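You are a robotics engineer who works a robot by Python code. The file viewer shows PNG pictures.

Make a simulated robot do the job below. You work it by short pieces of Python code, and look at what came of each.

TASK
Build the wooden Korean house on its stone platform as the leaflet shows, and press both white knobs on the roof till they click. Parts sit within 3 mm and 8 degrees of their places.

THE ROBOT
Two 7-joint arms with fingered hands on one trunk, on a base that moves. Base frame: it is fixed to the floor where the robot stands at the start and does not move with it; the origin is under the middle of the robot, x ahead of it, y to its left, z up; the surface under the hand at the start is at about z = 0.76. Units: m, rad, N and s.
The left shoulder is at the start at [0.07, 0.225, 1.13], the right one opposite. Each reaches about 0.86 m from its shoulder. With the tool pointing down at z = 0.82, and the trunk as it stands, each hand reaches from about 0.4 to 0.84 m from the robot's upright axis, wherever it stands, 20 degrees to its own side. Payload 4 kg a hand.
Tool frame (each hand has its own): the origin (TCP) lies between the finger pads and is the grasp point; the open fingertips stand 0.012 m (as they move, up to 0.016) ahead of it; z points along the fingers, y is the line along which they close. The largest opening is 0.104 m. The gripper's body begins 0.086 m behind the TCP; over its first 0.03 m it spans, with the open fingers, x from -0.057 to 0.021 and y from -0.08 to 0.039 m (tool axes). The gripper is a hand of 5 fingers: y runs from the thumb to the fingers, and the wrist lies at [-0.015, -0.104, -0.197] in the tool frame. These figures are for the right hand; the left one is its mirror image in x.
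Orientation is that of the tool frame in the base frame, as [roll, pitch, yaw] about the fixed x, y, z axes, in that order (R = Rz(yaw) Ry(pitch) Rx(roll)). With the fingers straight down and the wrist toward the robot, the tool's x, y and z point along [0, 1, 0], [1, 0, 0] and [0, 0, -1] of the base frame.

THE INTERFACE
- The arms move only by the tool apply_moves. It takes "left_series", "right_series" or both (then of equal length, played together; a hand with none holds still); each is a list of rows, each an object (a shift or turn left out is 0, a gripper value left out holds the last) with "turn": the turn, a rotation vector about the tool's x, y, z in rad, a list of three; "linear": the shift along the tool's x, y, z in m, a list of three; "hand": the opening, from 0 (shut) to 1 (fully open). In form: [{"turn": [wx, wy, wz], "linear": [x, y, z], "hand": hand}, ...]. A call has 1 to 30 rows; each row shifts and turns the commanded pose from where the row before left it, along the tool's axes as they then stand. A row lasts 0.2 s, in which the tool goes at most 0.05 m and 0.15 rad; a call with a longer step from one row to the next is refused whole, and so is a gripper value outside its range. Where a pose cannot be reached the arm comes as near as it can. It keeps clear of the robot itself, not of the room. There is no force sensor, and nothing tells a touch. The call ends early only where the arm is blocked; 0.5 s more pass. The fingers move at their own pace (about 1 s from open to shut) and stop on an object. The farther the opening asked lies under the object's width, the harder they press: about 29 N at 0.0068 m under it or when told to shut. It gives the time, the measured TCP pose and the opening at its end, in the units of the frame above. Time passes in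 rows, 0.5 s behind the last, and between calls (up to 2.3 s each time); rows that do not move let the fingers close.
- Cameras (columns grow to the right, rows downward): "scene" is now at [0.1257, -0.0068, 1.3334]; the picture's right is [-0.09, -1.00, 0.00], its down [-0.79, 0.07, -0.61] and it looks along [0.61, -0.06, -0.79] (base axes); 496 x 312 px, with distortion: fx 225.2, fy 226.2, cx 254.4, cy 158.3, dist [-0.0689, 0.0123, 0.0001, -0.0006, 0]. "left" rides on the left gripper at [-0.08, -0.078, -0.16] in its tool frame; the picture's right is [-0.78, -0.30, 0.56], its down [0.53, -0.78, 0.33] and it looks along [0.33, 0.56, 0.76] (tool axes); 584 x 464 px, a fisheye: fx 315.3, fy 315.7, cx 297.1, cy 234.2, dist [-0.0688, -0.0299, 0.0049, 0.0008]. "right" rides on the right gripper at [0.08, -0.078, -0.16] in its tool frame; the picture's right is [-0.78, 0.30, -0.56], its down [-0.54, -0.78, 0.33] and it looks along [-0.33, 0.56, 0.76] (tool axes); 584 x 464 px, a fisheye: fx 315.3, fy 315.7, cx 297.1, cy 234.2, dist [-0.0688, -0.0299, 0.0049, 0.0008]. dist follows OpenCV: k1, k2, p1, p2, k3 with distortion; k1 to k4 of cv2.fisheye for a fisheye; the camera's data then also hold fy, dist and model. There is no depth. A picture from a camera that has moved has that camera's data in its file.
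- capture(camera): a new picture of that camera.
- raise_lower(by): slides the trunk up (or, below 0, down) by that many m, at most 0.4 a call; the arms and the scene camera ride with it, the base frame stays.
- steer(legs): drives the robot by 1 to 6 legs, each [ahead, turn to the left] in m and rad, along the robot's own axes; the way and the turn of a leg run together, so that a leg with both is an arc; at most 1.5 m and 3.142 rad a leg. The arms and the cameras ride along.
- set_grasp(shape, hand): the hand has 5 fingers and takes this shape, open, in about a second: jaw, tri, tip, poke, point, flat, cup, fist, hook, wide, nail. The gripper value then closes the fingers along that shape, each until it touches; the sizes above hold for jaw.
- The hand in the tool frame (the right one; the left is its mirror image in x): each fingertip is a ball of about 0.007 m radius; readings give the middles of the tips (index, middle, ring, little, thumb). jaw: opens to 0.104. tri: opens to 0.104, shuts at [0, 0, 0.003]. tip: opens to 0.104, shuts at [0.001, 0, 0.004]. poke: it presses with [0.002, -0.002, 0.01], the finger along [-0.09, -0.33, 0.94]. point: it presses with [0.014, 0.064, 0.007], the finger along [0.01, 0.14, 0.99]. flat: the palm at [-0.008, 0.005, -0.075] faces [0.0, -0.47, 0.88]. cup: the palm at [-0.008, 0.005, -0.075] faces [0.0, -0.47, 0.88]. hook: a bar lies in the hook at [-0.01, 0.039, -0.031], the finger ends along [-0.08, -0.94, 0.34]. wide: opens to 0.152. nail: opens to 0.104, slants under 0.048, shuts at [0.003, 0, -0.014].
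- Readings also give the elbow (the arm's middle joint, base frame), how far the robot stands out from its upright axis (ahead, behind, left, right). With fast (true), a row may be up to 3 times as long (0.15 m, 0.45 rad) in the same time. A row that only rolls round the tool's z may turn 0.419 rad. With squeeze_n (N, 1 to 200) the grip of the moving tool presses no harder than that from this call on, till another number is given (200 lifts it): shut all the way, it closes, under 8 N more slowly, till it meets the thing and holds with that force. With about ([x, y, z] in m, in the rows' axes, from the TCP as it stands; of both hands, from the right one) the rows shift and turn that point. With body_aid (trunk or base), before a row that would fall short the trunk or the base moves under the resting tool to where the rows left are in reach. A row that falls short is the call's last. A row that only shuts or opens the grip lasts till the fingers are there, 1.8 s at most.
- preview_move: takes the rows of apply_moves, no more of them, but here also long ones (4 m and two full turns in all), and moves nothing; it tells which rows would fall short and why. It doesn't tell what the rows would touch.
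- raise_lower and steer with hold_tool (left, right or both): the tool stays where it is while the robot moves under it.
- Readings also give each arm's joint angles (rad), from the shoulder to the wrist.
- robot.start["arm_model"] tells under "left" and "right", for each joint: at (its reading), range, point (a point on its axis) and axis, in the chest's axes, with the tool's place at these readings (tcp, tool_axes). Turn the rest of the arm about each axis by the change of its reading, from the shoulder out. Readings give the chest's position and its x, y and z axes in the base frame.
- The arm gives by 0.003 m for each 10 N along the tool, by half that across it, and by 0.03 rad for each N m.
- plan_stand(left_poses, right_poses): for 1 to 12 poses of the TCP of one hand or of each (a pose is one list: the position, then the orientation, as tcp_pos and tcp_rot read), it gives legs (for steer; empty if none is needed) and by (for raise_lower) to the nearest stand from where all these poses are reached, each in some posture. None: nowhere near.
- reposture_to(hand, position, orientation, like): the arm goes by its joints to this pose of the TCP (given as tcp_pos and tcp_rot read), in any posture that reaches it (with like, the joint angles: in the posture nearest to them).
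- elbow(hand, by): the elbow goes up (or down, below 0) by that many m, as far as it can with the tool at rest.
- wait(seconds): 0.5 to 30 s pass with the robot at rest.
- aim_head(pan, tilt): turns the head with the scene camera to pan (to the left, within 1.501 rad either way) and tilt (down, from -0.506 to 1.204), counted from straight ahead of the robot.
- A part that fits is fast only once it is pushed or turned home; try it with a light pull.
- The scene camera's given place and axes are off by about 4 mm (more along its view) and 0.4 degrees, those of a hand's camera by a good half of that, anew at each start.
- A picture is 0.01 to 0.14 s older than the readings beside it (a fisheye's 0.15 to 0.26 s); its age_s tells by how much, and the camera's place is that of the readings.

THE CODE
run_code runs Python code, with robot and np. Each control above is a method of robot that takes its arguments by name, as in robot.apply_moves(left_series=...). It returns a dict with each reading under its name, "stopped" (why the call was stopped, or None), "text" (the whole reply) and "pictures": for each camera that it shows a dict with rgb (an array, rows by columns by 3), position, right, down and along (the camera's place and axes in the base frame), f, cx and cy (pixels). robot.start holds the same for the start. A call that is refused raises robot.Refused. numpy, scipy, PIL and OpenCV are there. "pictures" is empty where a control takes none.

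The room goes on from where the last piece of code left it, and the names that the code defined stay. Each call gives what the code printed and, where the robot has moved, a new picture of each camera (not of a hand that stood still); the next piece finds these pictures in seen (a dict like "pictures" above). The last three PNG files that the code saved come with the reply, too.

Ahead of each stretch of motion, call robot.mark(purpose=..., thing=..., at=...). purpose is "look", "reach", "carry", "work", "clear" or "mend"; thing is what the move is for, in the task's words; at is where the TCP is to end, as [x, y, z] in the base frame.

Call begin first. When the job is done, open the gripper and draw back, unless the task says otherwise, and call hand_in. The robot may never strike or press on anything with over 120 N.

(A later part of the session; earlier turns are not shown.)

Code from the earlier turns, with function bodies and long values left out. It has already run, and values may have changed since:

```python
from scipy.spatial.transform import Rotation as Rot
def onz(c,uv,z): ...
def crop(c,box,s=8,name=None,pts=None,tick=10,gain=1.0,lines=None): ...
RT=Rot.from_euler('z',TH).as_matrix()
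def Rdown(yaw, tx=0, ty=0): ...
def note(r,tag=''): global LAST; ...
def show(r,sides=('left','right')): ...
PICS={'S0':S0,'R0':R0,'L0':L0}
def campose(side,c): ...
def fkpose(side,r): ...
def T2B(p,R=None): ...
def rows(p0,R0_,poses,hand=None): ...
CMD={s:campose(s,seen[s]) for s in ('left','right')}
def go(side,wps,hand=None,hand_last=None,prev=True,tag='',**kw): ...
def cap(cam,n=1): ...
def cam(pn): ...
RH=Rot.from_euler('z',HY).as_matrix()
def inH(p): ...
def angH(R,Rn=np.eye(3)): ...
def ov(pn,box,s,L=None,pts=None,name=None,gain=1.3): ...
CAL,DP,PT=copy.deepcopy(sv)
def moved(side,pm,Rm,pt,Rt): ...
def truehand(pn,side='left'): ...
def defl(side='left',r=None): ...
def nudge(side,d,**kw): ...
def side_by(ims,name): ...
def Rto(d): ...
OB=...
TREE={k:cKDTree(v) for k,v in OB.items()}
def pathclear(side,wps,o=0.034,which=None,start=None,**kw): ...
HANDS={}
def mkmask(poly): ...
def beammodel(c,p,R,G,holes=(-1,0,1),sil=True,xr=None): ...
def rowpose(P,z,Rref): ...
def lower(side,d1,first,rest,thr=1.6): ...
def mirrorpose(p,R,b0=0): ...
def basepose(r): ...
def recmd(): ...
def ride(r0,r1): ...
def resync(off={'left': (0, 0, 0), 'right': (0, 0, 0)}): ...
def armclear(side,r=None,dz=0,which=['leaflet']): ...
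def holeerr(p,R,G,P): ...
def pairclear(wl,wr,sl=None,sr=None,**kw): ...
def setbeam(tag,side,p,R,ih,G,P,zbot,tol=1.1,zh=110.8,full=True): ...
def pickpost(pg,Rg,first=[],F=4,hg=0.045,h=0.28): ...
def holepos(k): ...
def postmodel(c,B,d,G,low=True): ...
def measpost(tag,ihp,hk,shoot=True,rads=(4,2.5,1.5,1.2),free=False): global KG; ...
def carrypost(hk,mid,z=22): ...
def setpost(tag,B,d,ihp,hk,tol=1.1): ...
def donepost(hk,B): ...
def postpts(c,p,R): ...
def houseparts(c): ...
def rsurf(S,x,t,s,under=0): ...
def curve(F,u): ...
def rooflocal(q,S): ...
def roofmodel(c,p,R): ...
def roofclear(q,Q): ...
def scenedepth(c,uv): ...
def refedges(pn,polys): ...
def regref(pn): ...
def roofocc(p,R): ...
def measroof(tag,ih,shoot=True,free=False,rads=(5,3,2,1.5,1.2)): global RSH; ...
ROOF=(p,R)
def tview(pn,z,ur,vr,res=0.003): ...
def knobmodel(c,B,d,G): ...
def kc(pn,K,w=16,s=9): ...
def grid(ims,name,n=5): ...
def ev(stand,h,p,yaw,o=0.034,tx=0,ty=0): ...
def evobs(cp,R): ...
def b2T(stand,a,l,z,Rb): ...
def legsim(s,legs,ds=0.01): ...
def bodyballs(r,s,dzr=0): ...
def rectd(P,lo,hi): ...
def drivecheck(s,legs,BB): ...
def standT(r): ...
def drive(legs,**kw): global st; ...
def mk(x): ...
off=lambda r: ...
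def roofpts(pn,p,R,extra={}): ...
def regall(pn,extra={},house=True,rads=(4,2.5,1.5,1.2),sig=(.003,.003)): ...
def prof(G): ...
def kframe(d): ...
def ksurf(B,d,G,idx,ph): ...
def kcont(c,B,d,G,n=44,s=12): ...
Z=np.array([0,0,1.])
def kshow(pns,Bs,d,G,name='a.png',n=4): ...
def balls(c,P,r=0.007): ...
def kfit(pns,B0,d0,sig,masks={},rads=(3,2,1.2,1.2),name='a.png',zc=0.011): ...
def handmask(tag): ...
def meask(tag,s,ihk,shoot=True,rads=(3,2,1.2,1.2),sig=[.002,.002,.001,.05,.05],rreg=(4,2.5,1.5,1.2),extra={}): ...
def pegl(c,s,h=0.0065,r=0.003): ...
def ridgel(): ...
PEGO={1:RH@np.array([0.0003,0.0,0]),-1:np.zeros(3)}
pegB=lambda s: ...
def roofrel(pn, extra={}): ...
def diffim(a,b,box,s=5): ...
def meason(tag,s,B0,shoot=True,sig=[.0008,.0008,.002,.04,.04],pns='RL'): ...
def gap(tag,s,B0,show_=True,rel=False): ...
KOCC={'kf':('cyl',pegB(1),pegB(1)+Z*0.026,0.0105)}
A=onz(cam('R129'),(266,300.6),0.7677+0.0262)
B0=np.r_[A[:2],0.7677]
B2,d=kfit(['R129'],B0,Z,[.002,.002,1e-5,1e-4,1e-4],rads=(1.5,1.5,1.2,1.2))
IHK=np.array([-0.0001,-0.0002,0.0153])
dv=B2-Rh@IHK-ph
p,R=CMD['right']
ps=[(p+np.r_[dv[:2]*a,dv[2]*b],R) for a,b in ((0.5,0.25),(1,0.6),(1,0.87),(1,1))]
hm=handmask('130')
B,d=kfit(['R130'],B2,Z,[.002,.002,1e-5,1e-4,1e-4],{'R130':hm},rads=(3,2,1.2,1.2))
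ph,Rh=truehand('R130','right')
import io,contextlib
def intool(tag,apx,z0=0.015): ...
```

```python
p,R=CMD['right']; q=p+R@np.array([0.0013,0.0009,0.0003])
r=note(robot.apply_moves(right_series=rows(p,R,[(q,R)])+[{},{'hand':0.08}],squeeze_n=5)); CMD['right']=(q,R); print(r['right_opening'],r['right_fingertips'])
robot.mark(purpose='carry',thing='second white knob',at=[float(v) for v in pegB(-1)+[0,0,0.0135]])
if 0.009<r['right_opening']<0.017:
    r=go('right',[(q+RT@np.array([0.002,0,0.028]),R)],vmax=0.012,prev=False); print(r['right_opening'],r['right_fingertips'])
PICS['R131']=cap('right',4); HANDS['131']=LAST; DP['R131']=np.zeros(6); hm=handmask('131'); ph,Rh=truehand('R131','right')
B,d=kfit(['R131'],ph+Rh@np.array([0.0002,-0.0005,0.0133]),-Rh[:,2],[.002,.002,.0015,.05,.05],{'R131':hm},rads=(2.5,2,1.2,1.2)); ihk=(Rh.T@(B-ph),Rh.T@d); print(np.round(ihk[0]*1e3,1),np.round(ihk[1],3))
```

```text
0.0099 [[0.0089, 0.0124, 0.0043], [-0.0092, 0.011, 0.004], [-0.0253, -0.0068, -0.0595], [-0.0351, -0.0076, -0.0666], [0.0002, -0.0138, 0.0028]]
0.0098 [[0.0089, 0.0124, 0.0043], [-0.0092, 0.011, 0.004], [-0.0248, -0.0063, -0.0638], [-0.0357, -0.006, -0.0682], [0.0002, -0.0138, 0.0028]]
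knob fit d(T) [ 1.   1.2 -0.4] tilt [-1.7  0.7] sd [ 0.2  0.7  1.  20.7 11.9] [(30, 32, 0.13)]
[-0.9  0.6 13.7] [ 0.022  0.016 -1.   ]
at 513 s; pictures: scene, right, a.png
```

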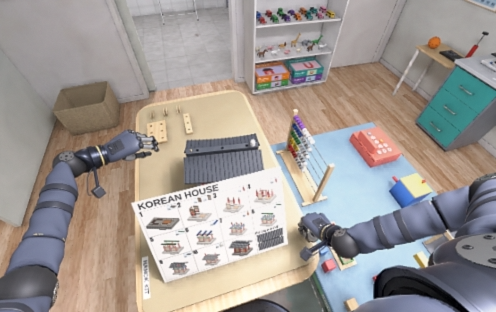

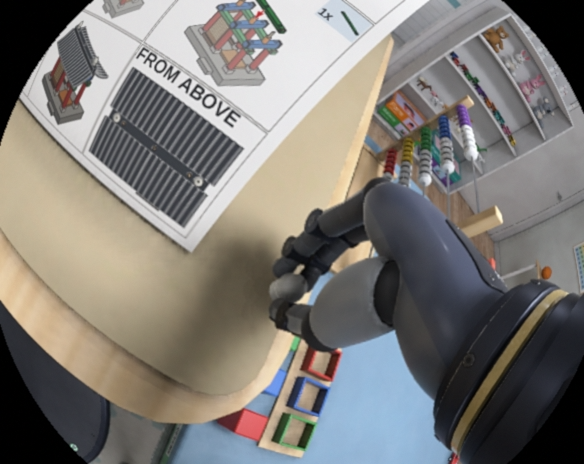

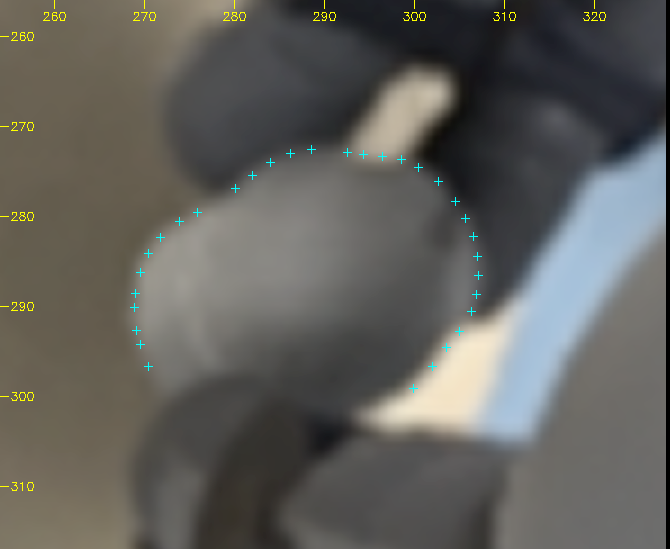

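```python
x=roofrel('L129',KOCC); ROOF0=ROOF
ROOF=(ROOF[0]+RH@x[6:9],Rot.from_rotvec(RH@x[9:12]).as_matrix()@ROOF[1]); ROCC=roofocc(*ROOF); KOCC={'kf':('cyl',pegB(1),pegB(1)+Z*0.026,0.0105)}
print(inH(ROOF[0]),angH(ROOF[1]),inH(pegB(1)),inH(pegB(-1)))
from scipy.spatial import cKDTree
OB['knob']=np.array([RT.T@pegB(1)+[0.01*np.cos(t),0.01*np.sin(t),z] for t in np.linspace(0,6.3,12) for z in np.linspace(0,0.028,6)]); TREE['knob']=cKDTree(OB['knob']); WH=['leaflet','roof','house','knob']
hov=pegB(-1)+[0,0,0.0135+0.022]-RH@np.array([-0.004,0.0045,0])
wr=[T2B([0.908,-0.68,0.89],Rdown(101)),T2B([0.91,-0.58,0.99],Rdown(112)),T2B([0.85,-0.495,1.06],Rdown(116)),T2B([0.72,-0.445,1.07],Rdown(119)),(hov+RT@np.array([0.02,-0.005,0.022]),RT@Rdown(122)),(hov,RT@Rdown(122))]
print(pathclear('right',wr,0.014,WH),min(pairclear([CMD['left']],wr)))
r=go('right',wr,vmax=0.036); print(r['right_opening'],r['right_fingertips']); show(r,('right',))
B,d,ihk,e=meask('132',-1,ihk,rreg=(6,4,2.5,1.5,1.2),extra=KOCC)
```

```text
L129 roof shift H [-0.3 -0.7  0.1] rot mrad [14.4  2.  -9.7] sd [0.3 0.3 0.2 1.6 1.2 1.5] [(188, 214, 0.3), (191, 204, 0.18)]
[  1.2  -1.3 172.3] [0.73 0.05 0.37] [106.9  -0.6 172.2] [-104.3   -2.   172.4]
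{'leaflet': (35, (8, 33, -33), 0.0), 'knob': (47, (-9, 14, 4), 0.63), 'roof': (25, (-9, 14, 4), 0.99)} 61
0.0122 [[0.008, 0.012, 0.0044], [-0.0092, 0.011, 0.004], [-0.0254, -0.0049, -0.0642], [-0.0374, -0.006, -0.0688], [-0.001, -0.0136, 0.0019]]
right [0.696, -0.1836, 1.0131] T [ 0.5869 -0.4167  1.0131] [-3.141, 0.007, -2.215] 0.0122 q [1.456, 0.19, -1.883, 1.152, 1.21, -0.642, 0.646] elb [ 0.905 -0.681  1.314]
t 517.6 [0.9634, -0.7808, 1.919] [0.9446, -0.7885, 1.36]
defl(H) mm [-4.1  0.4 -2.9] rot [ 2.6 -7.   7.5]
R132 reg [-1.08 -2.38 -1.64  3.92 -2.75 10.77] sd [0.39 0.27 0.23 1.14 1.46 0.96] [(103, 166, 0.15)]
L132 reg [ 3.31 -5.94  1.06  5.87  5.82 12.39] sd [0.19 0.26 0.2  0.66 0.44 0.73] [(379, 421, 0.19)]
knob fit d(T) [0.  0.  0.1] tilt [-0.4  3.2] sd [ 0.1  0.2  0.2 19.1 14. ] [(25, 33, 0.17), (16, 32, 0.52)]
in tool [-0.9  0.6 13.6] [-0.036  0.049 -0.998] to go (H) [  0.6   4.2 -18.3] tilt H [-0.9  3.1] open 0.0122
at 518 s; pictures: scene, right, a.png, b.png
```

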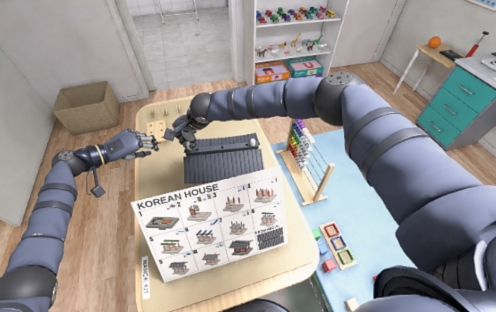

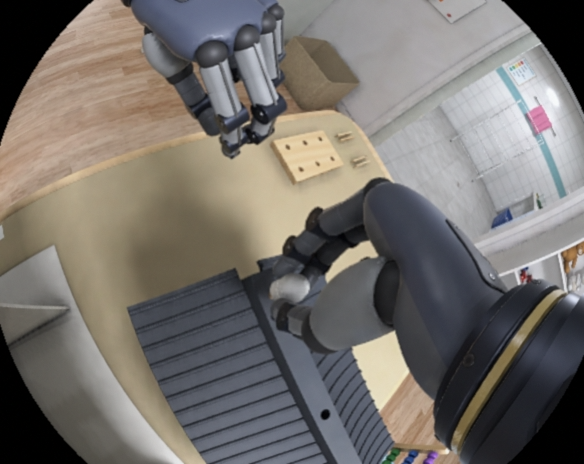

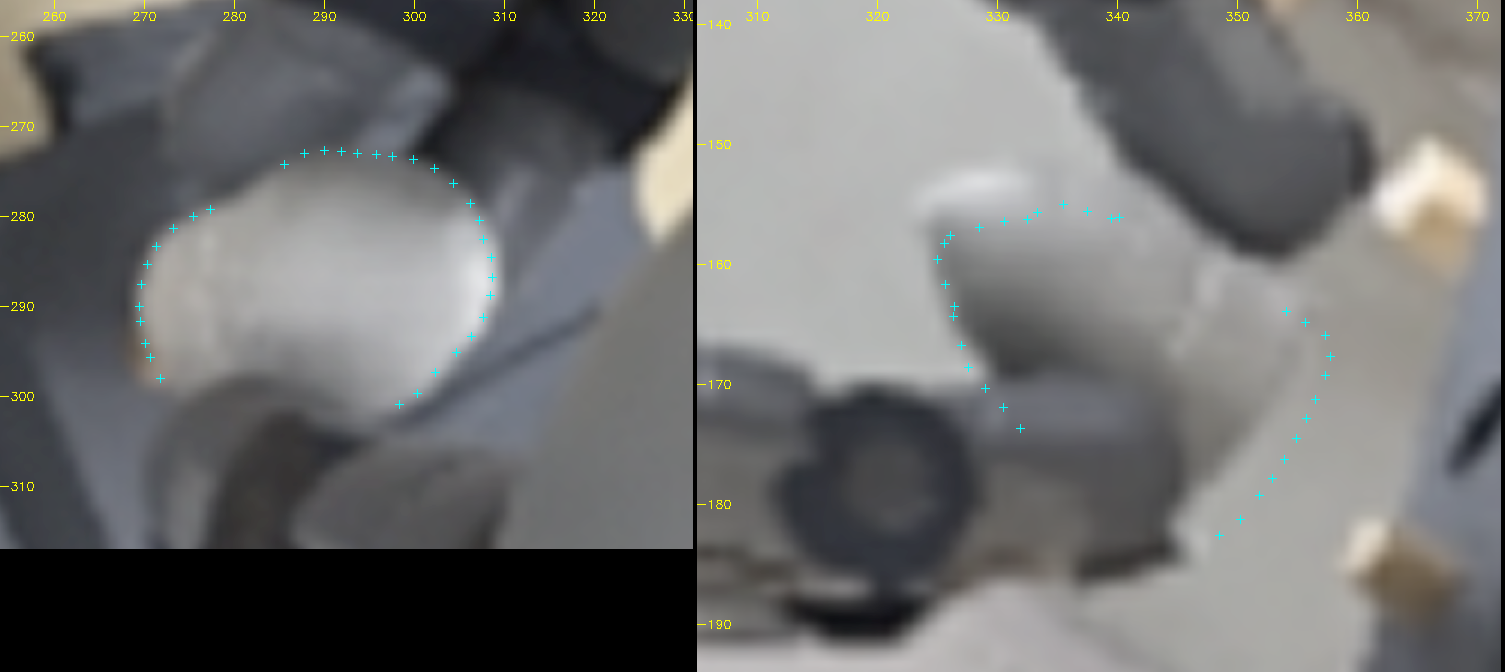

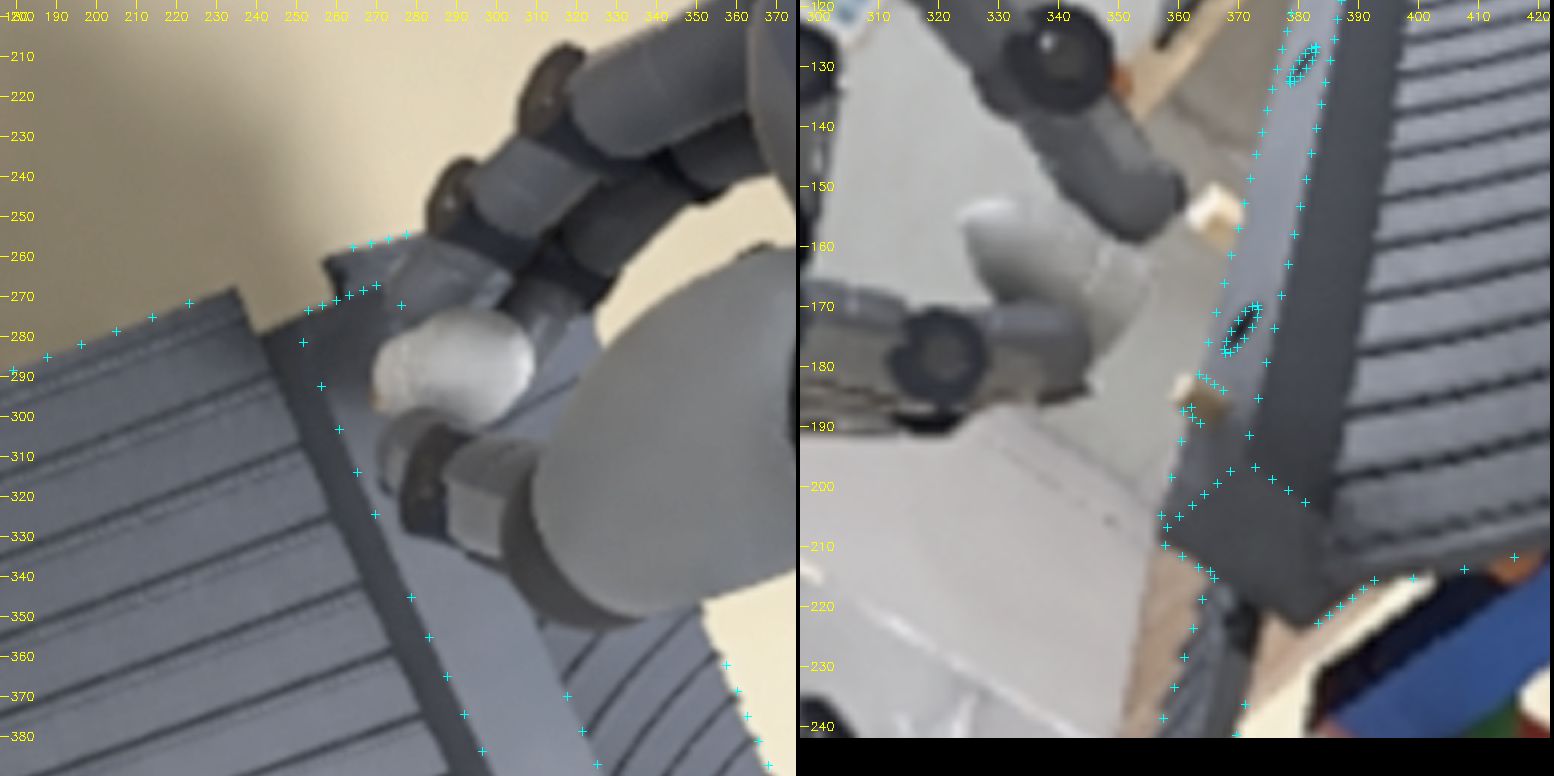

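```python
ih0=(np.array([0.0001,-0.0006,0.0112]),ihk[1])
B,d,ihk,e=meask('132',-1,ih0,shoot=False,rreg=(6,4,2.5,1.5,1.2),extra=KOCC,rads=(2,1.5,1.2,1.2))
cL,cR=cam('L132'),cam('R132'); XR=roofpts('R132',*ROOF)
side_by([ov('L132',(348,170,384,206),14,L=pegl(cL,-1)+ridgel(),gain=1.3),ov('R132',(110,240,420,464),3,L=pegl(cR,-1),pts=XR[0],gain=1.5)],'b.png')
```

```text
R132 reg [-1.06 -2.42 -1.64  4.08 -2.69 10.85] sd [0.39 0.27 0.23 1.15 1.46 0.97] [(102, 165, 0.15)]
L132 reg [ 3.29 -5.91  1.01  5.91  5.67 12.25] sd [0.19 0.26 0.2  0.67 0.44 0.73] [(374, 416, 0.19)]
knob fit d(T) [ 0.  -0.4  0.4] tilt [0.  3.1] sd [ 0.1  0.1  0.1 15.  11.4] [(34, 35, 0.12), (26, 31, 0.48)]
in tool [ 0.3 -0.9 10.8] [-0.042  0.043 -0.998] to go (H) [  0.5   6.1 -21.2] tilt H [-0.4  3. ] open 0.0122
at 518 s; pictures: a.png, b.png
```

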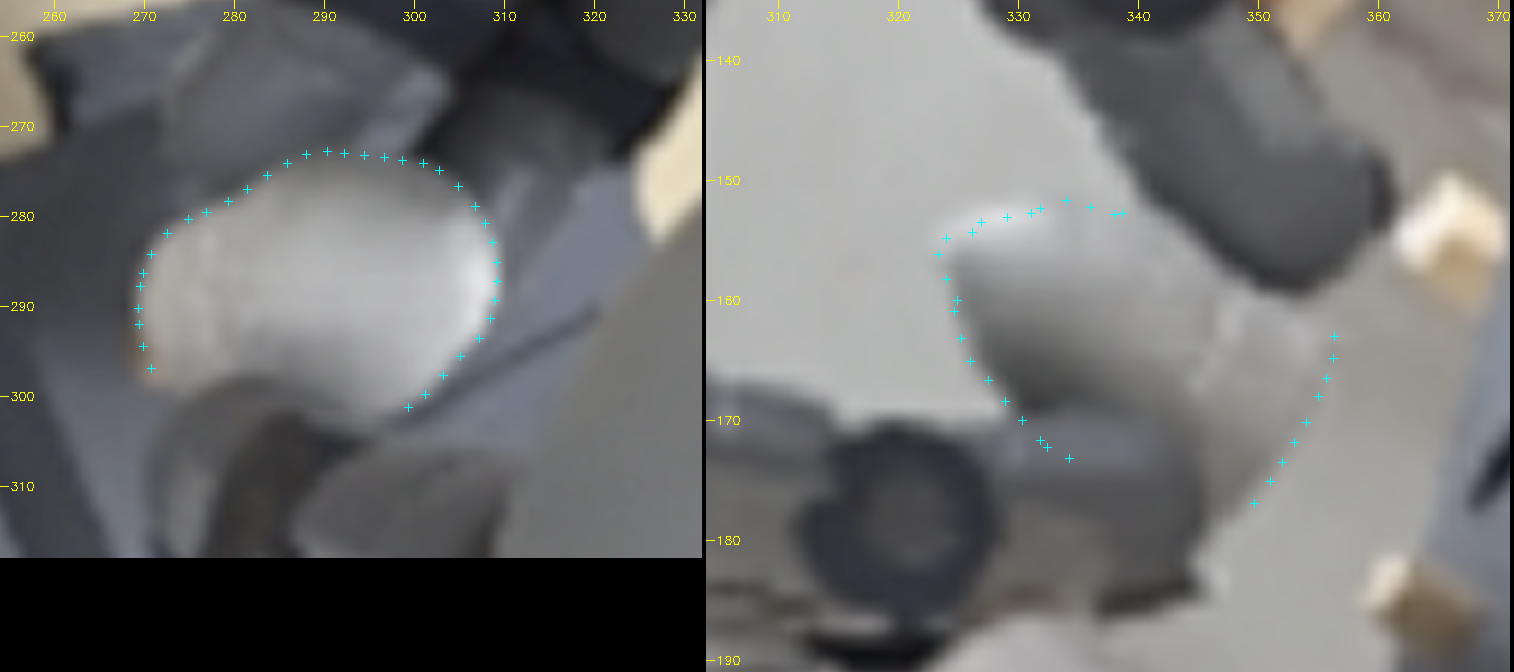

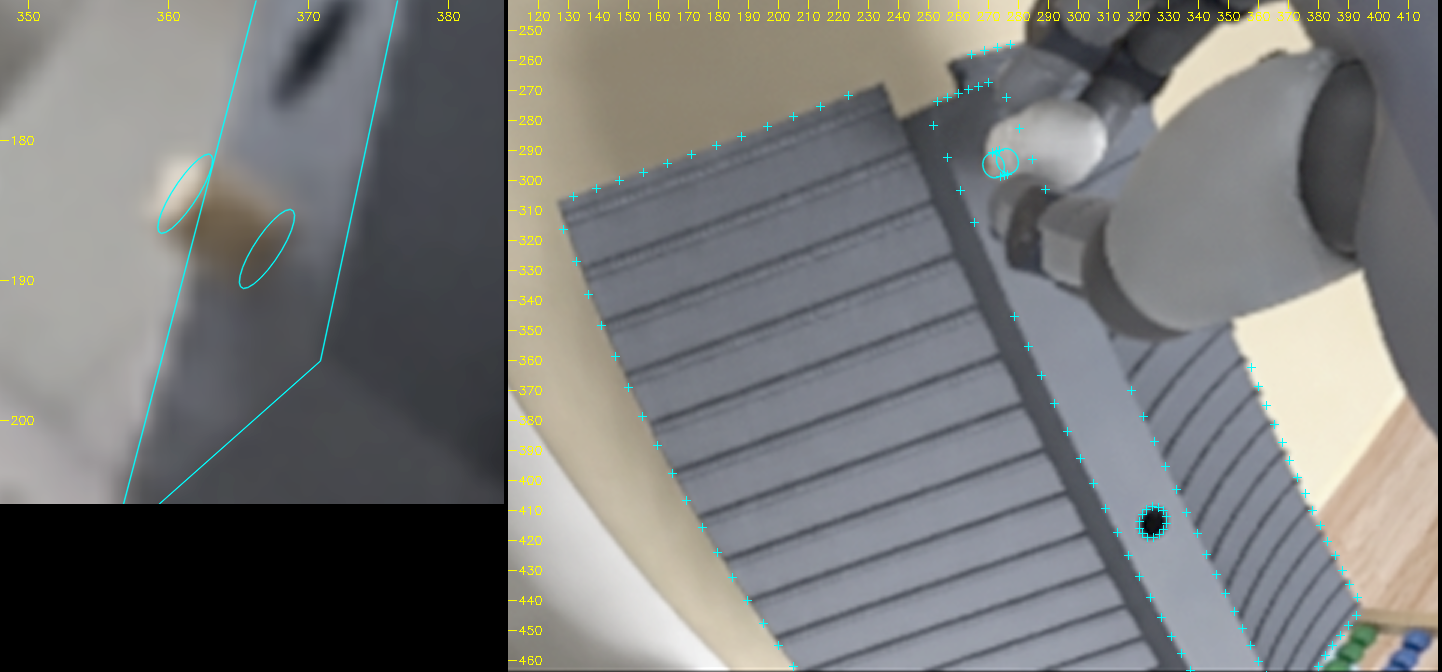

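```python
PEGO[-1]=RH@np.array([-0.0003,0,0])
q=B+RH@np.array([0.2,5.7,-11.8])*1e-3; Rc=Rot.from_rotvec(Rot.from_matrix(Rto(d)).as_rotvec()*0.8).as_matrix()
go('right',[moved('right',B,np.eye(3),q,Rc)],vmax=0.006,wmax=0.03,prev=False)
B,d,ihk,e=meask('133',-1,ihk,extra=KOCC)
```

```text
defl(H) mm [-5.2 -0.3 -0.8] rot [-3.7 -4.3 15.8]
R133 reg [ 1.67 -2.58  0.45  3.59 -0.98  9.71] sd [0.38 0.27 0.21 1.22 1.46 0.97] [(96, 168, 0.14)]
L133 reg [ 3.43 -6.08  1.09  6.01  5.77 12.48] sd [0.19 0.25 0.2  0.65 0.44 0.72] [(380, 419, 0.19)]
knob fit d(T) [ 0.2 -0.1  0.3] tilt [-0.1 -0.5] sd [ 0.1  0.1  0.1 12.7 10.8] [(32, 34, 0.16), (26, 31, 0.26)]
in tool [ 0.2 -1.1 10.5] [-0.02   0.027 -0.999] to go (H) [  0.2   1.9 -11.1] tilt H [-0.  -0.6] open 0.012
at 520 s; pictures: scene, right, a.png, b.png
```

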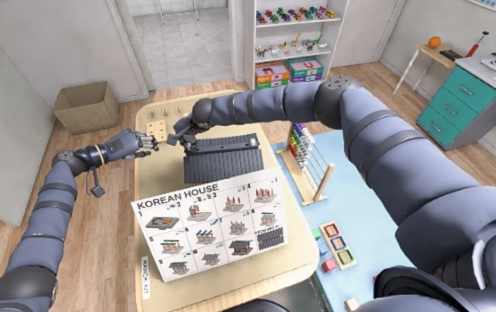

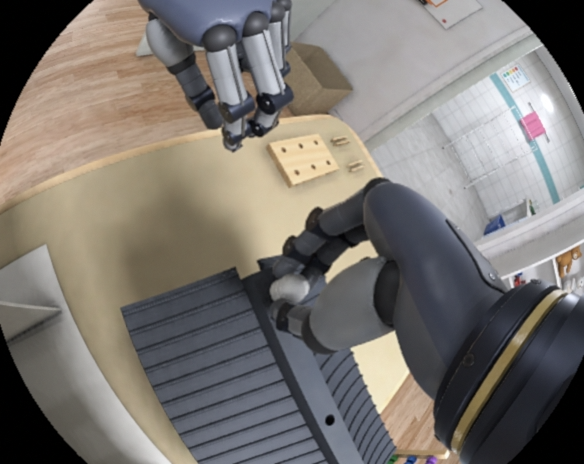

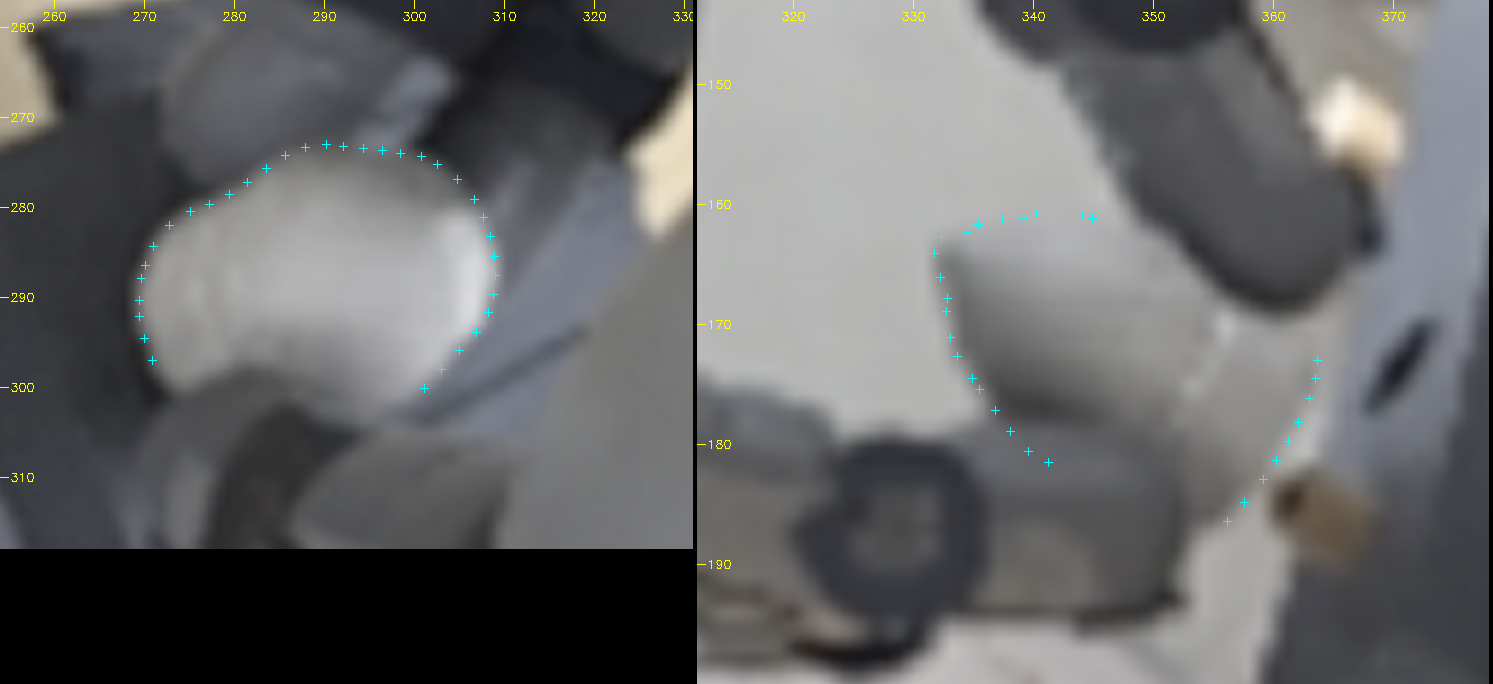

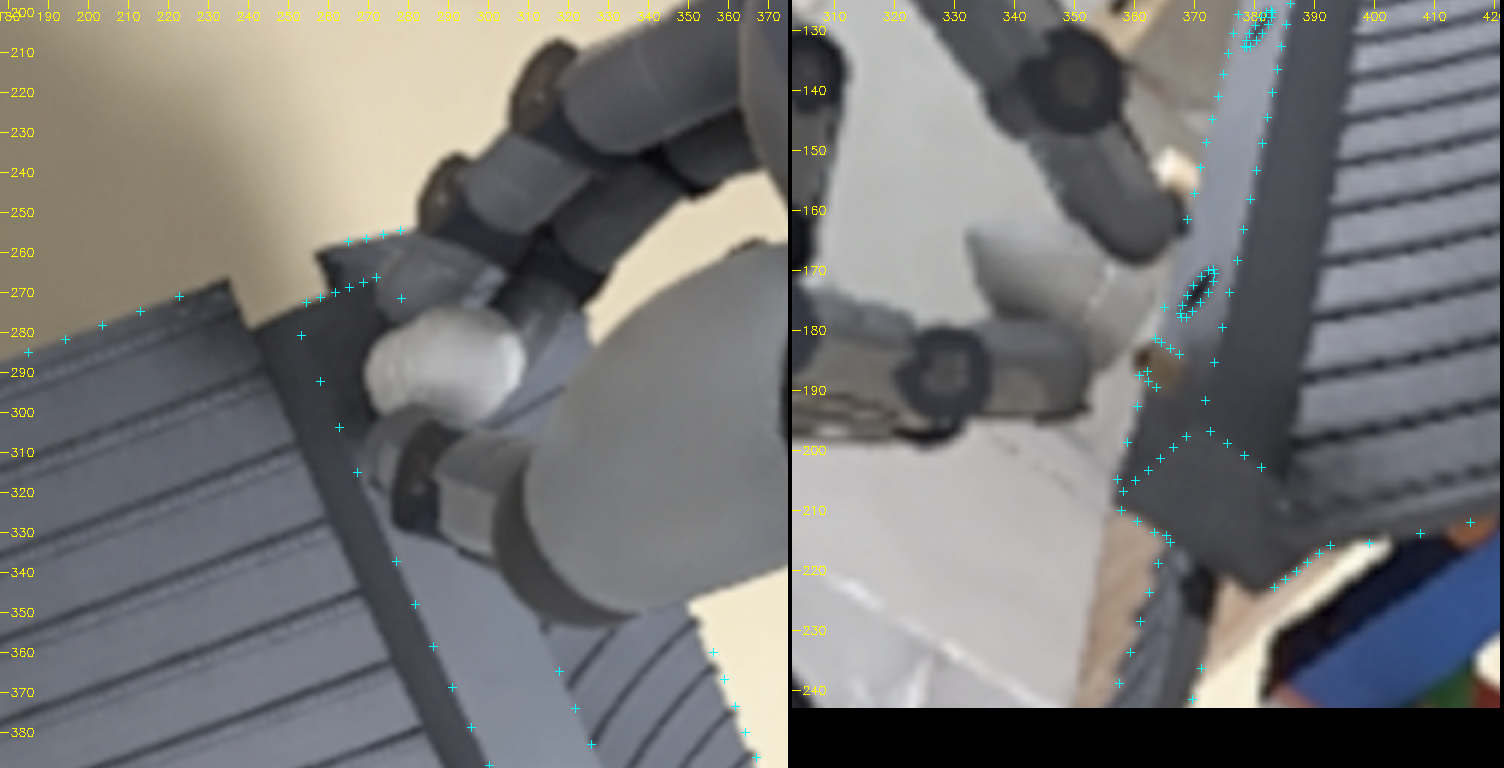

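```python
nudge('right',[0.2,1.7,-2.8],vmax=0.004)
B,d,ihk,e=meask('134',-1,ihk,extra=KOCC)
```

```text
defl(H) mm [-4.1 -0.2 -1. ] rot [-2.2 -3.  15.9]
R134 reg [ 1.65 -3.2  -1.02  3.79 -2.51 11.51] sd [0.4  0.27 0.21 1.21 1.54 1.07] [(94, 168, 0.16)]
L134 reg [ 3.47 -6.12  1.23  5.75  6.1  12.55] sd [0.19 0.26 0.2  0.66 0.42 0.72] [(383, 420, 0.18)]
knob fit d(T) [ 0.1 -0.   0.1] tilt [-2.6 -2.4] sd [ 0.1  0.1  0.1 10.9 11.2] [(33, 35, 0.12), (27, 30, 0.23)]
in tool [ 0.1 -1.2 10.4] [ 0.032  0.024 -0.999] to go (H) [-0.6 -0.1 -9.5] tilt H [-2.2 -2.7] open 0.0119
at 521 s; pictures: scene, a.png, b.png
```

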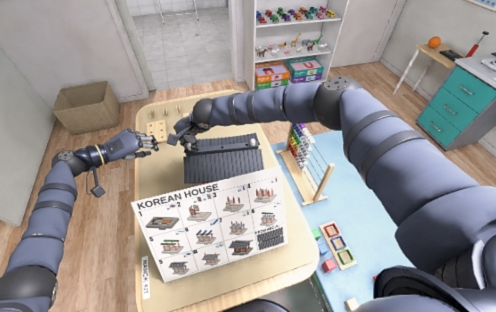

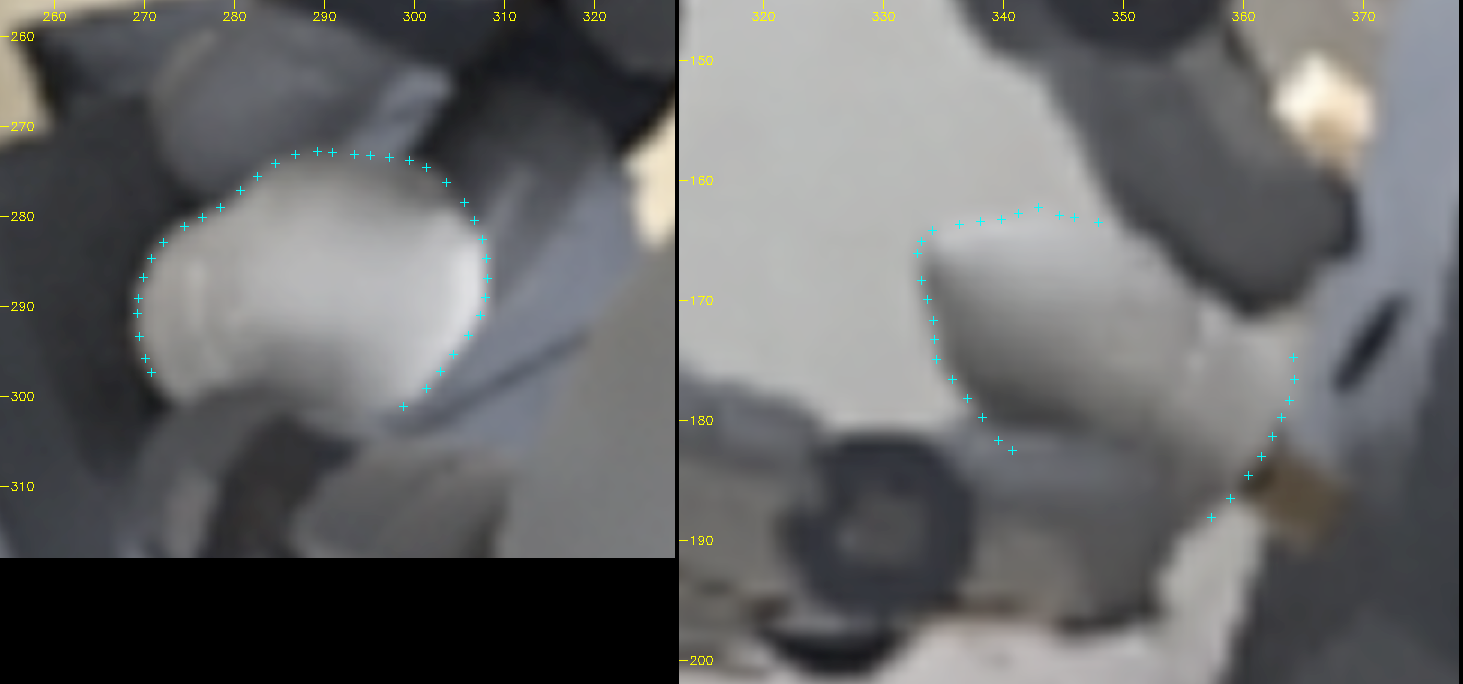

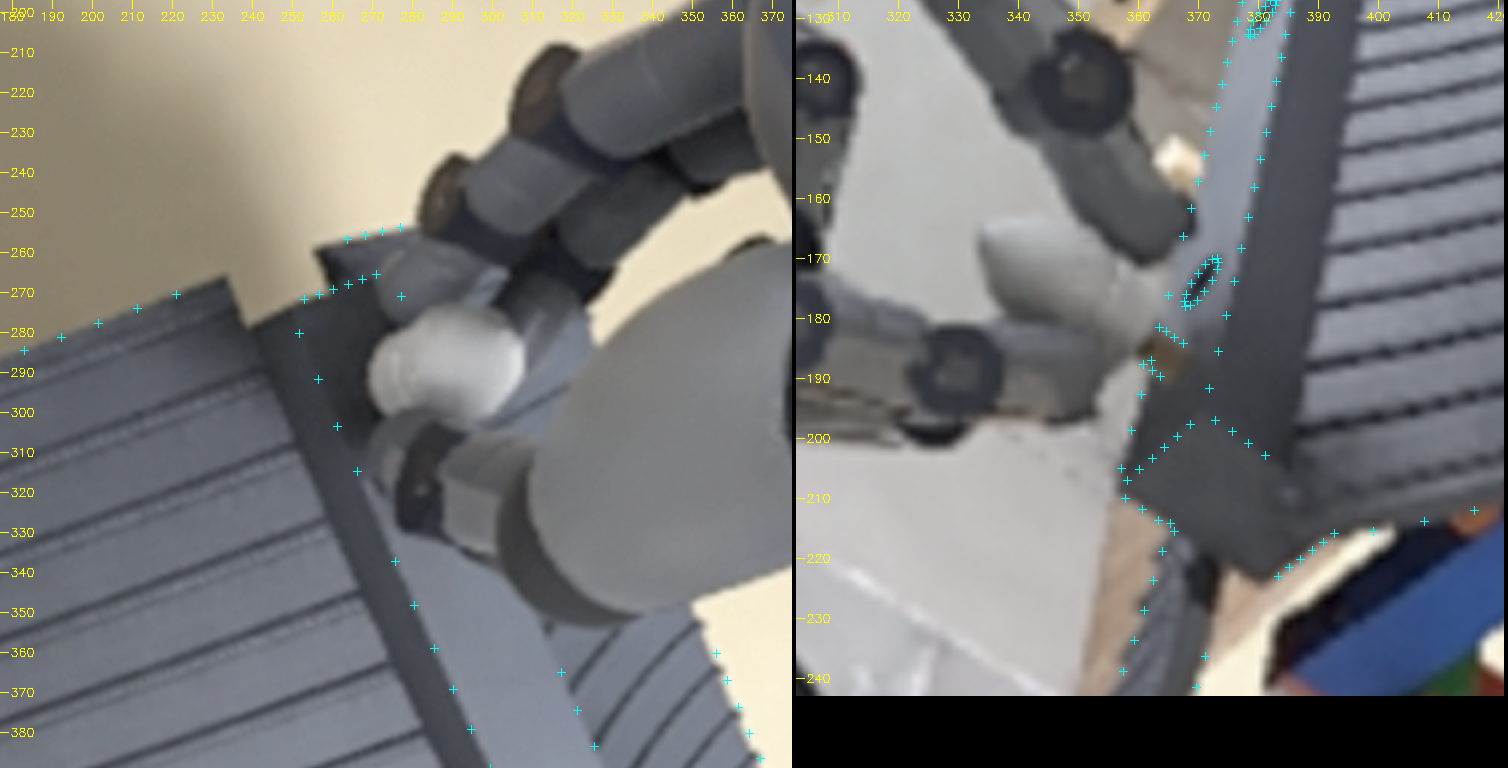

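```python
ok=lower('right',[-0.3,0.0],7.0,0,thr=1.0); print(ok)
B,d,ihk,e=meask('135',-1,ihk,extra=KOCC)
```

```text
defl(H) mm [-4.2  0.  -0.9] rot [-2.2 -3.  15.9]
True
defl(H) mm [-4.2  0.  -0.9] rot [-3.7 -4.3 15.8]
R135 reg [-1.7  -2.95 -2.64  4.96 -4.29 11.55] sd [0.41 0.27 0.22 1.26 1.66 1.14] [(92, 165, 0.21)]
L135 reg [ 3.66 -6.24  0.92  6.8   6.52 12.58] sd [0.19 0.28 0.22 0.73 0.44 0.75] [(357, 392, 0.2)]
knob fit d(T) [-0.3 -0.1  0.3] tilt [-1.6 -3.2] sd [ 0.1  0.1  0.1 11.8 11. ] [(31, 34, 0.19), (22, 30, 0.15)]
in tool [ 0.3 -1.1 10.1] [ 0.023  0.001 -1.   ] to go (H) [-0.  -0.1 -2.2] tilt H [-1.1 -3.4] open 0.0121
at 523 s; pictures: scene, right, a.png, b.png
```

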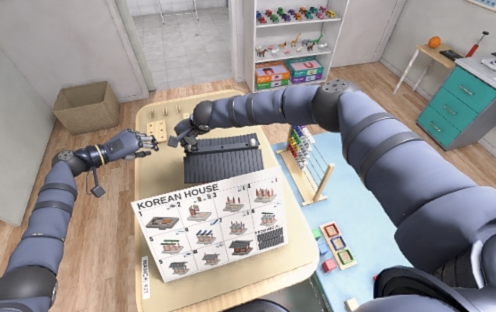

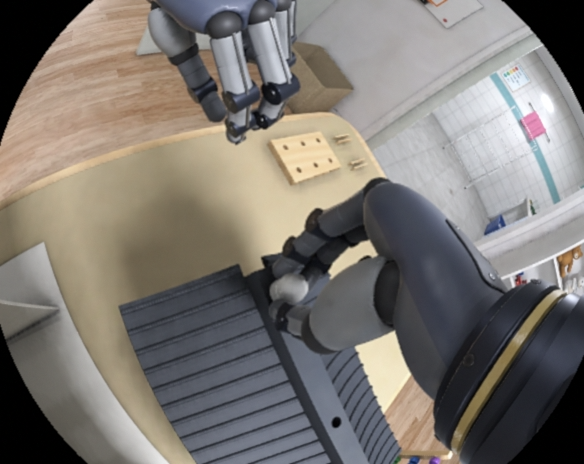

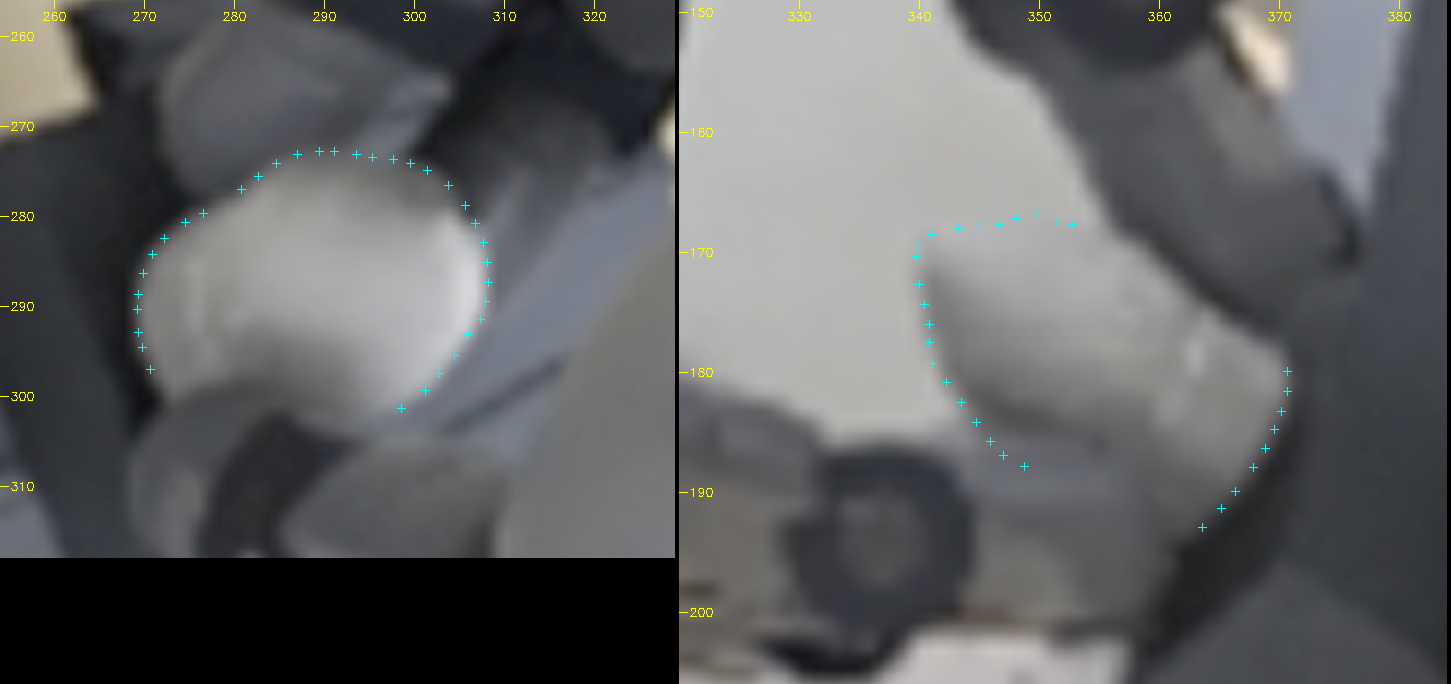

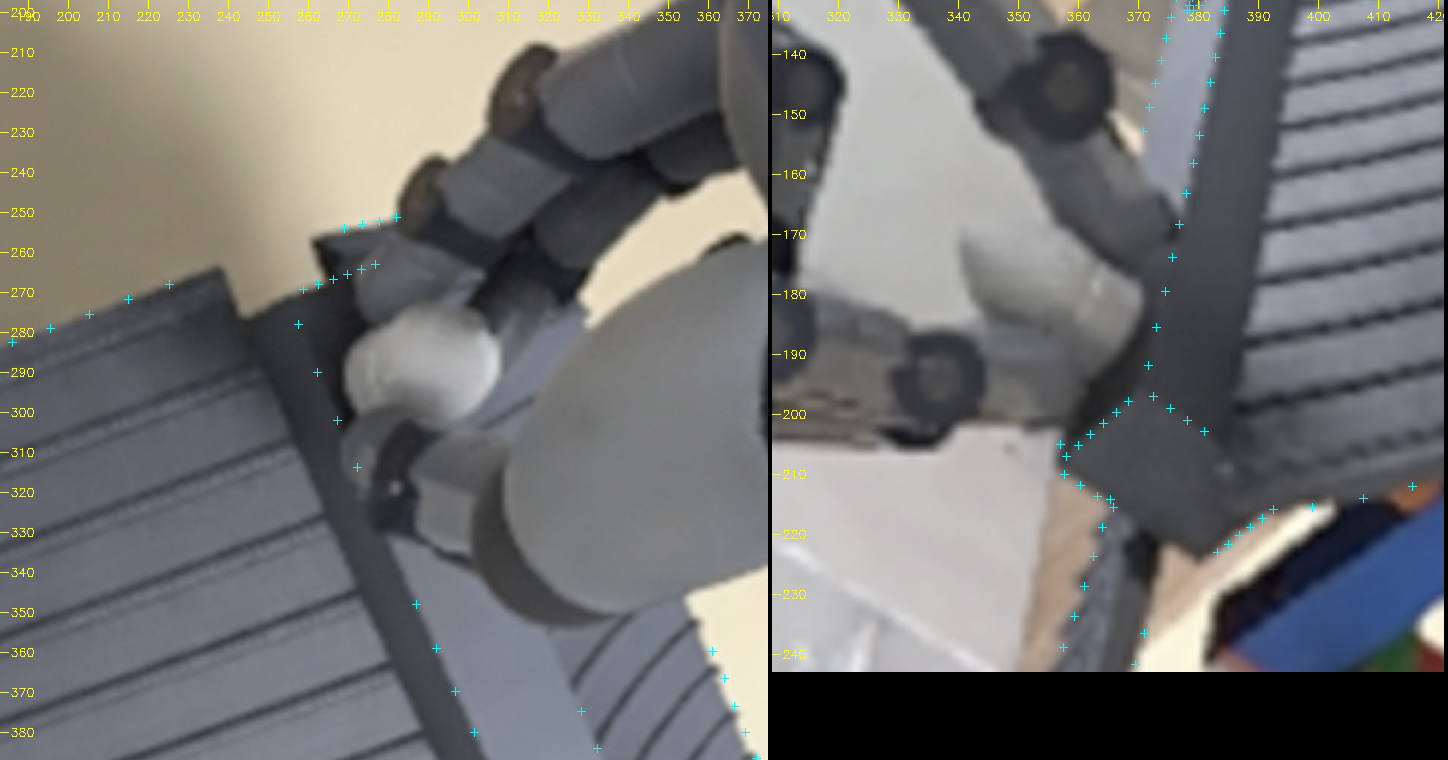

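```python
p,R=CMD['right']; sh=R@np.array([0.0005,-0.002,0])
robot.mark(purpose='work',thing='second white knob',at=[float(v) for v in pegB(-1)+[0,0,0.029]])
p1=p-[0,0,0.0007]; rw=rows(p,R,[(p1,R)])+[{'hand':0.22}]
ps=[(p+[0,0,0.007],R),(p+sh*0.5+[0,0,0.017],R),(p+sh+[0,0,0.0235],R)]
rw+=rows(p1,R,ps)+[{'hand':0.035}]
r=note(robot.apply_moves(right_series=rw,squeeze_n=25)); CMD['right']=ps[-1]; print(r['right_opening'],r['right_fingertips'])
B,d,ap=meason('136',-1,pegB(-1)+[0,0,0.0014]); B,d=gap('136',-1,B)
```

```text
0.0057 [[0.0077, 0.0062, 0.0032], [-0.009, 0.0059, 0.0022], [-0.025, -0.007, -0.0562], [-0.0361, -0.0087, -0.0626], [-0.0001, -0.0053, 0.0009]]
defl(H) mm [-3.3 -0.5 -0.6] rot [-3.7 -4.3 15.8]
R136 reg [ 1.26 -2.32 -1.62  4.46 -1.88 12.77] sd [0.4  0.29 0.22 1.26 1.44 0.97] [(109, 172, 0.16)]
L136 reg [ 3.61 -6.21  1.23  5.88  6.37 12.89] sd [0.2  0.29 0.22 0.72 0.46 0.78] [(362, 404, 0.19)]
knob fit d(T) [ 0.3 -0.   0.4] tilt [-0.8 -0.5] sd [ 0.1  0.1  0.1 14.3 11.1] [(22, 22, 0.07), (38, 39, 0.19)]
knob-peg (H) [0.2 0.  1.8] tilt H [-0.7 -0.7] apex in tool [-0.4  1.1  7.1]
L136 roof shift H [ 0.1 -0.  -0.1] rot mrad [-0.9  1.7 -3. ] sd [0.3 0.3 0.2 1.6 1.2 1.4] [(188, 211, 0.2), (172, 188, 0.18)]
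136 knob-peg (H) [ 0.3 -0.5  2.2] tilt [-1.4  0.3]
at 526 s; pictures: scene, right, a.png, c.png
```

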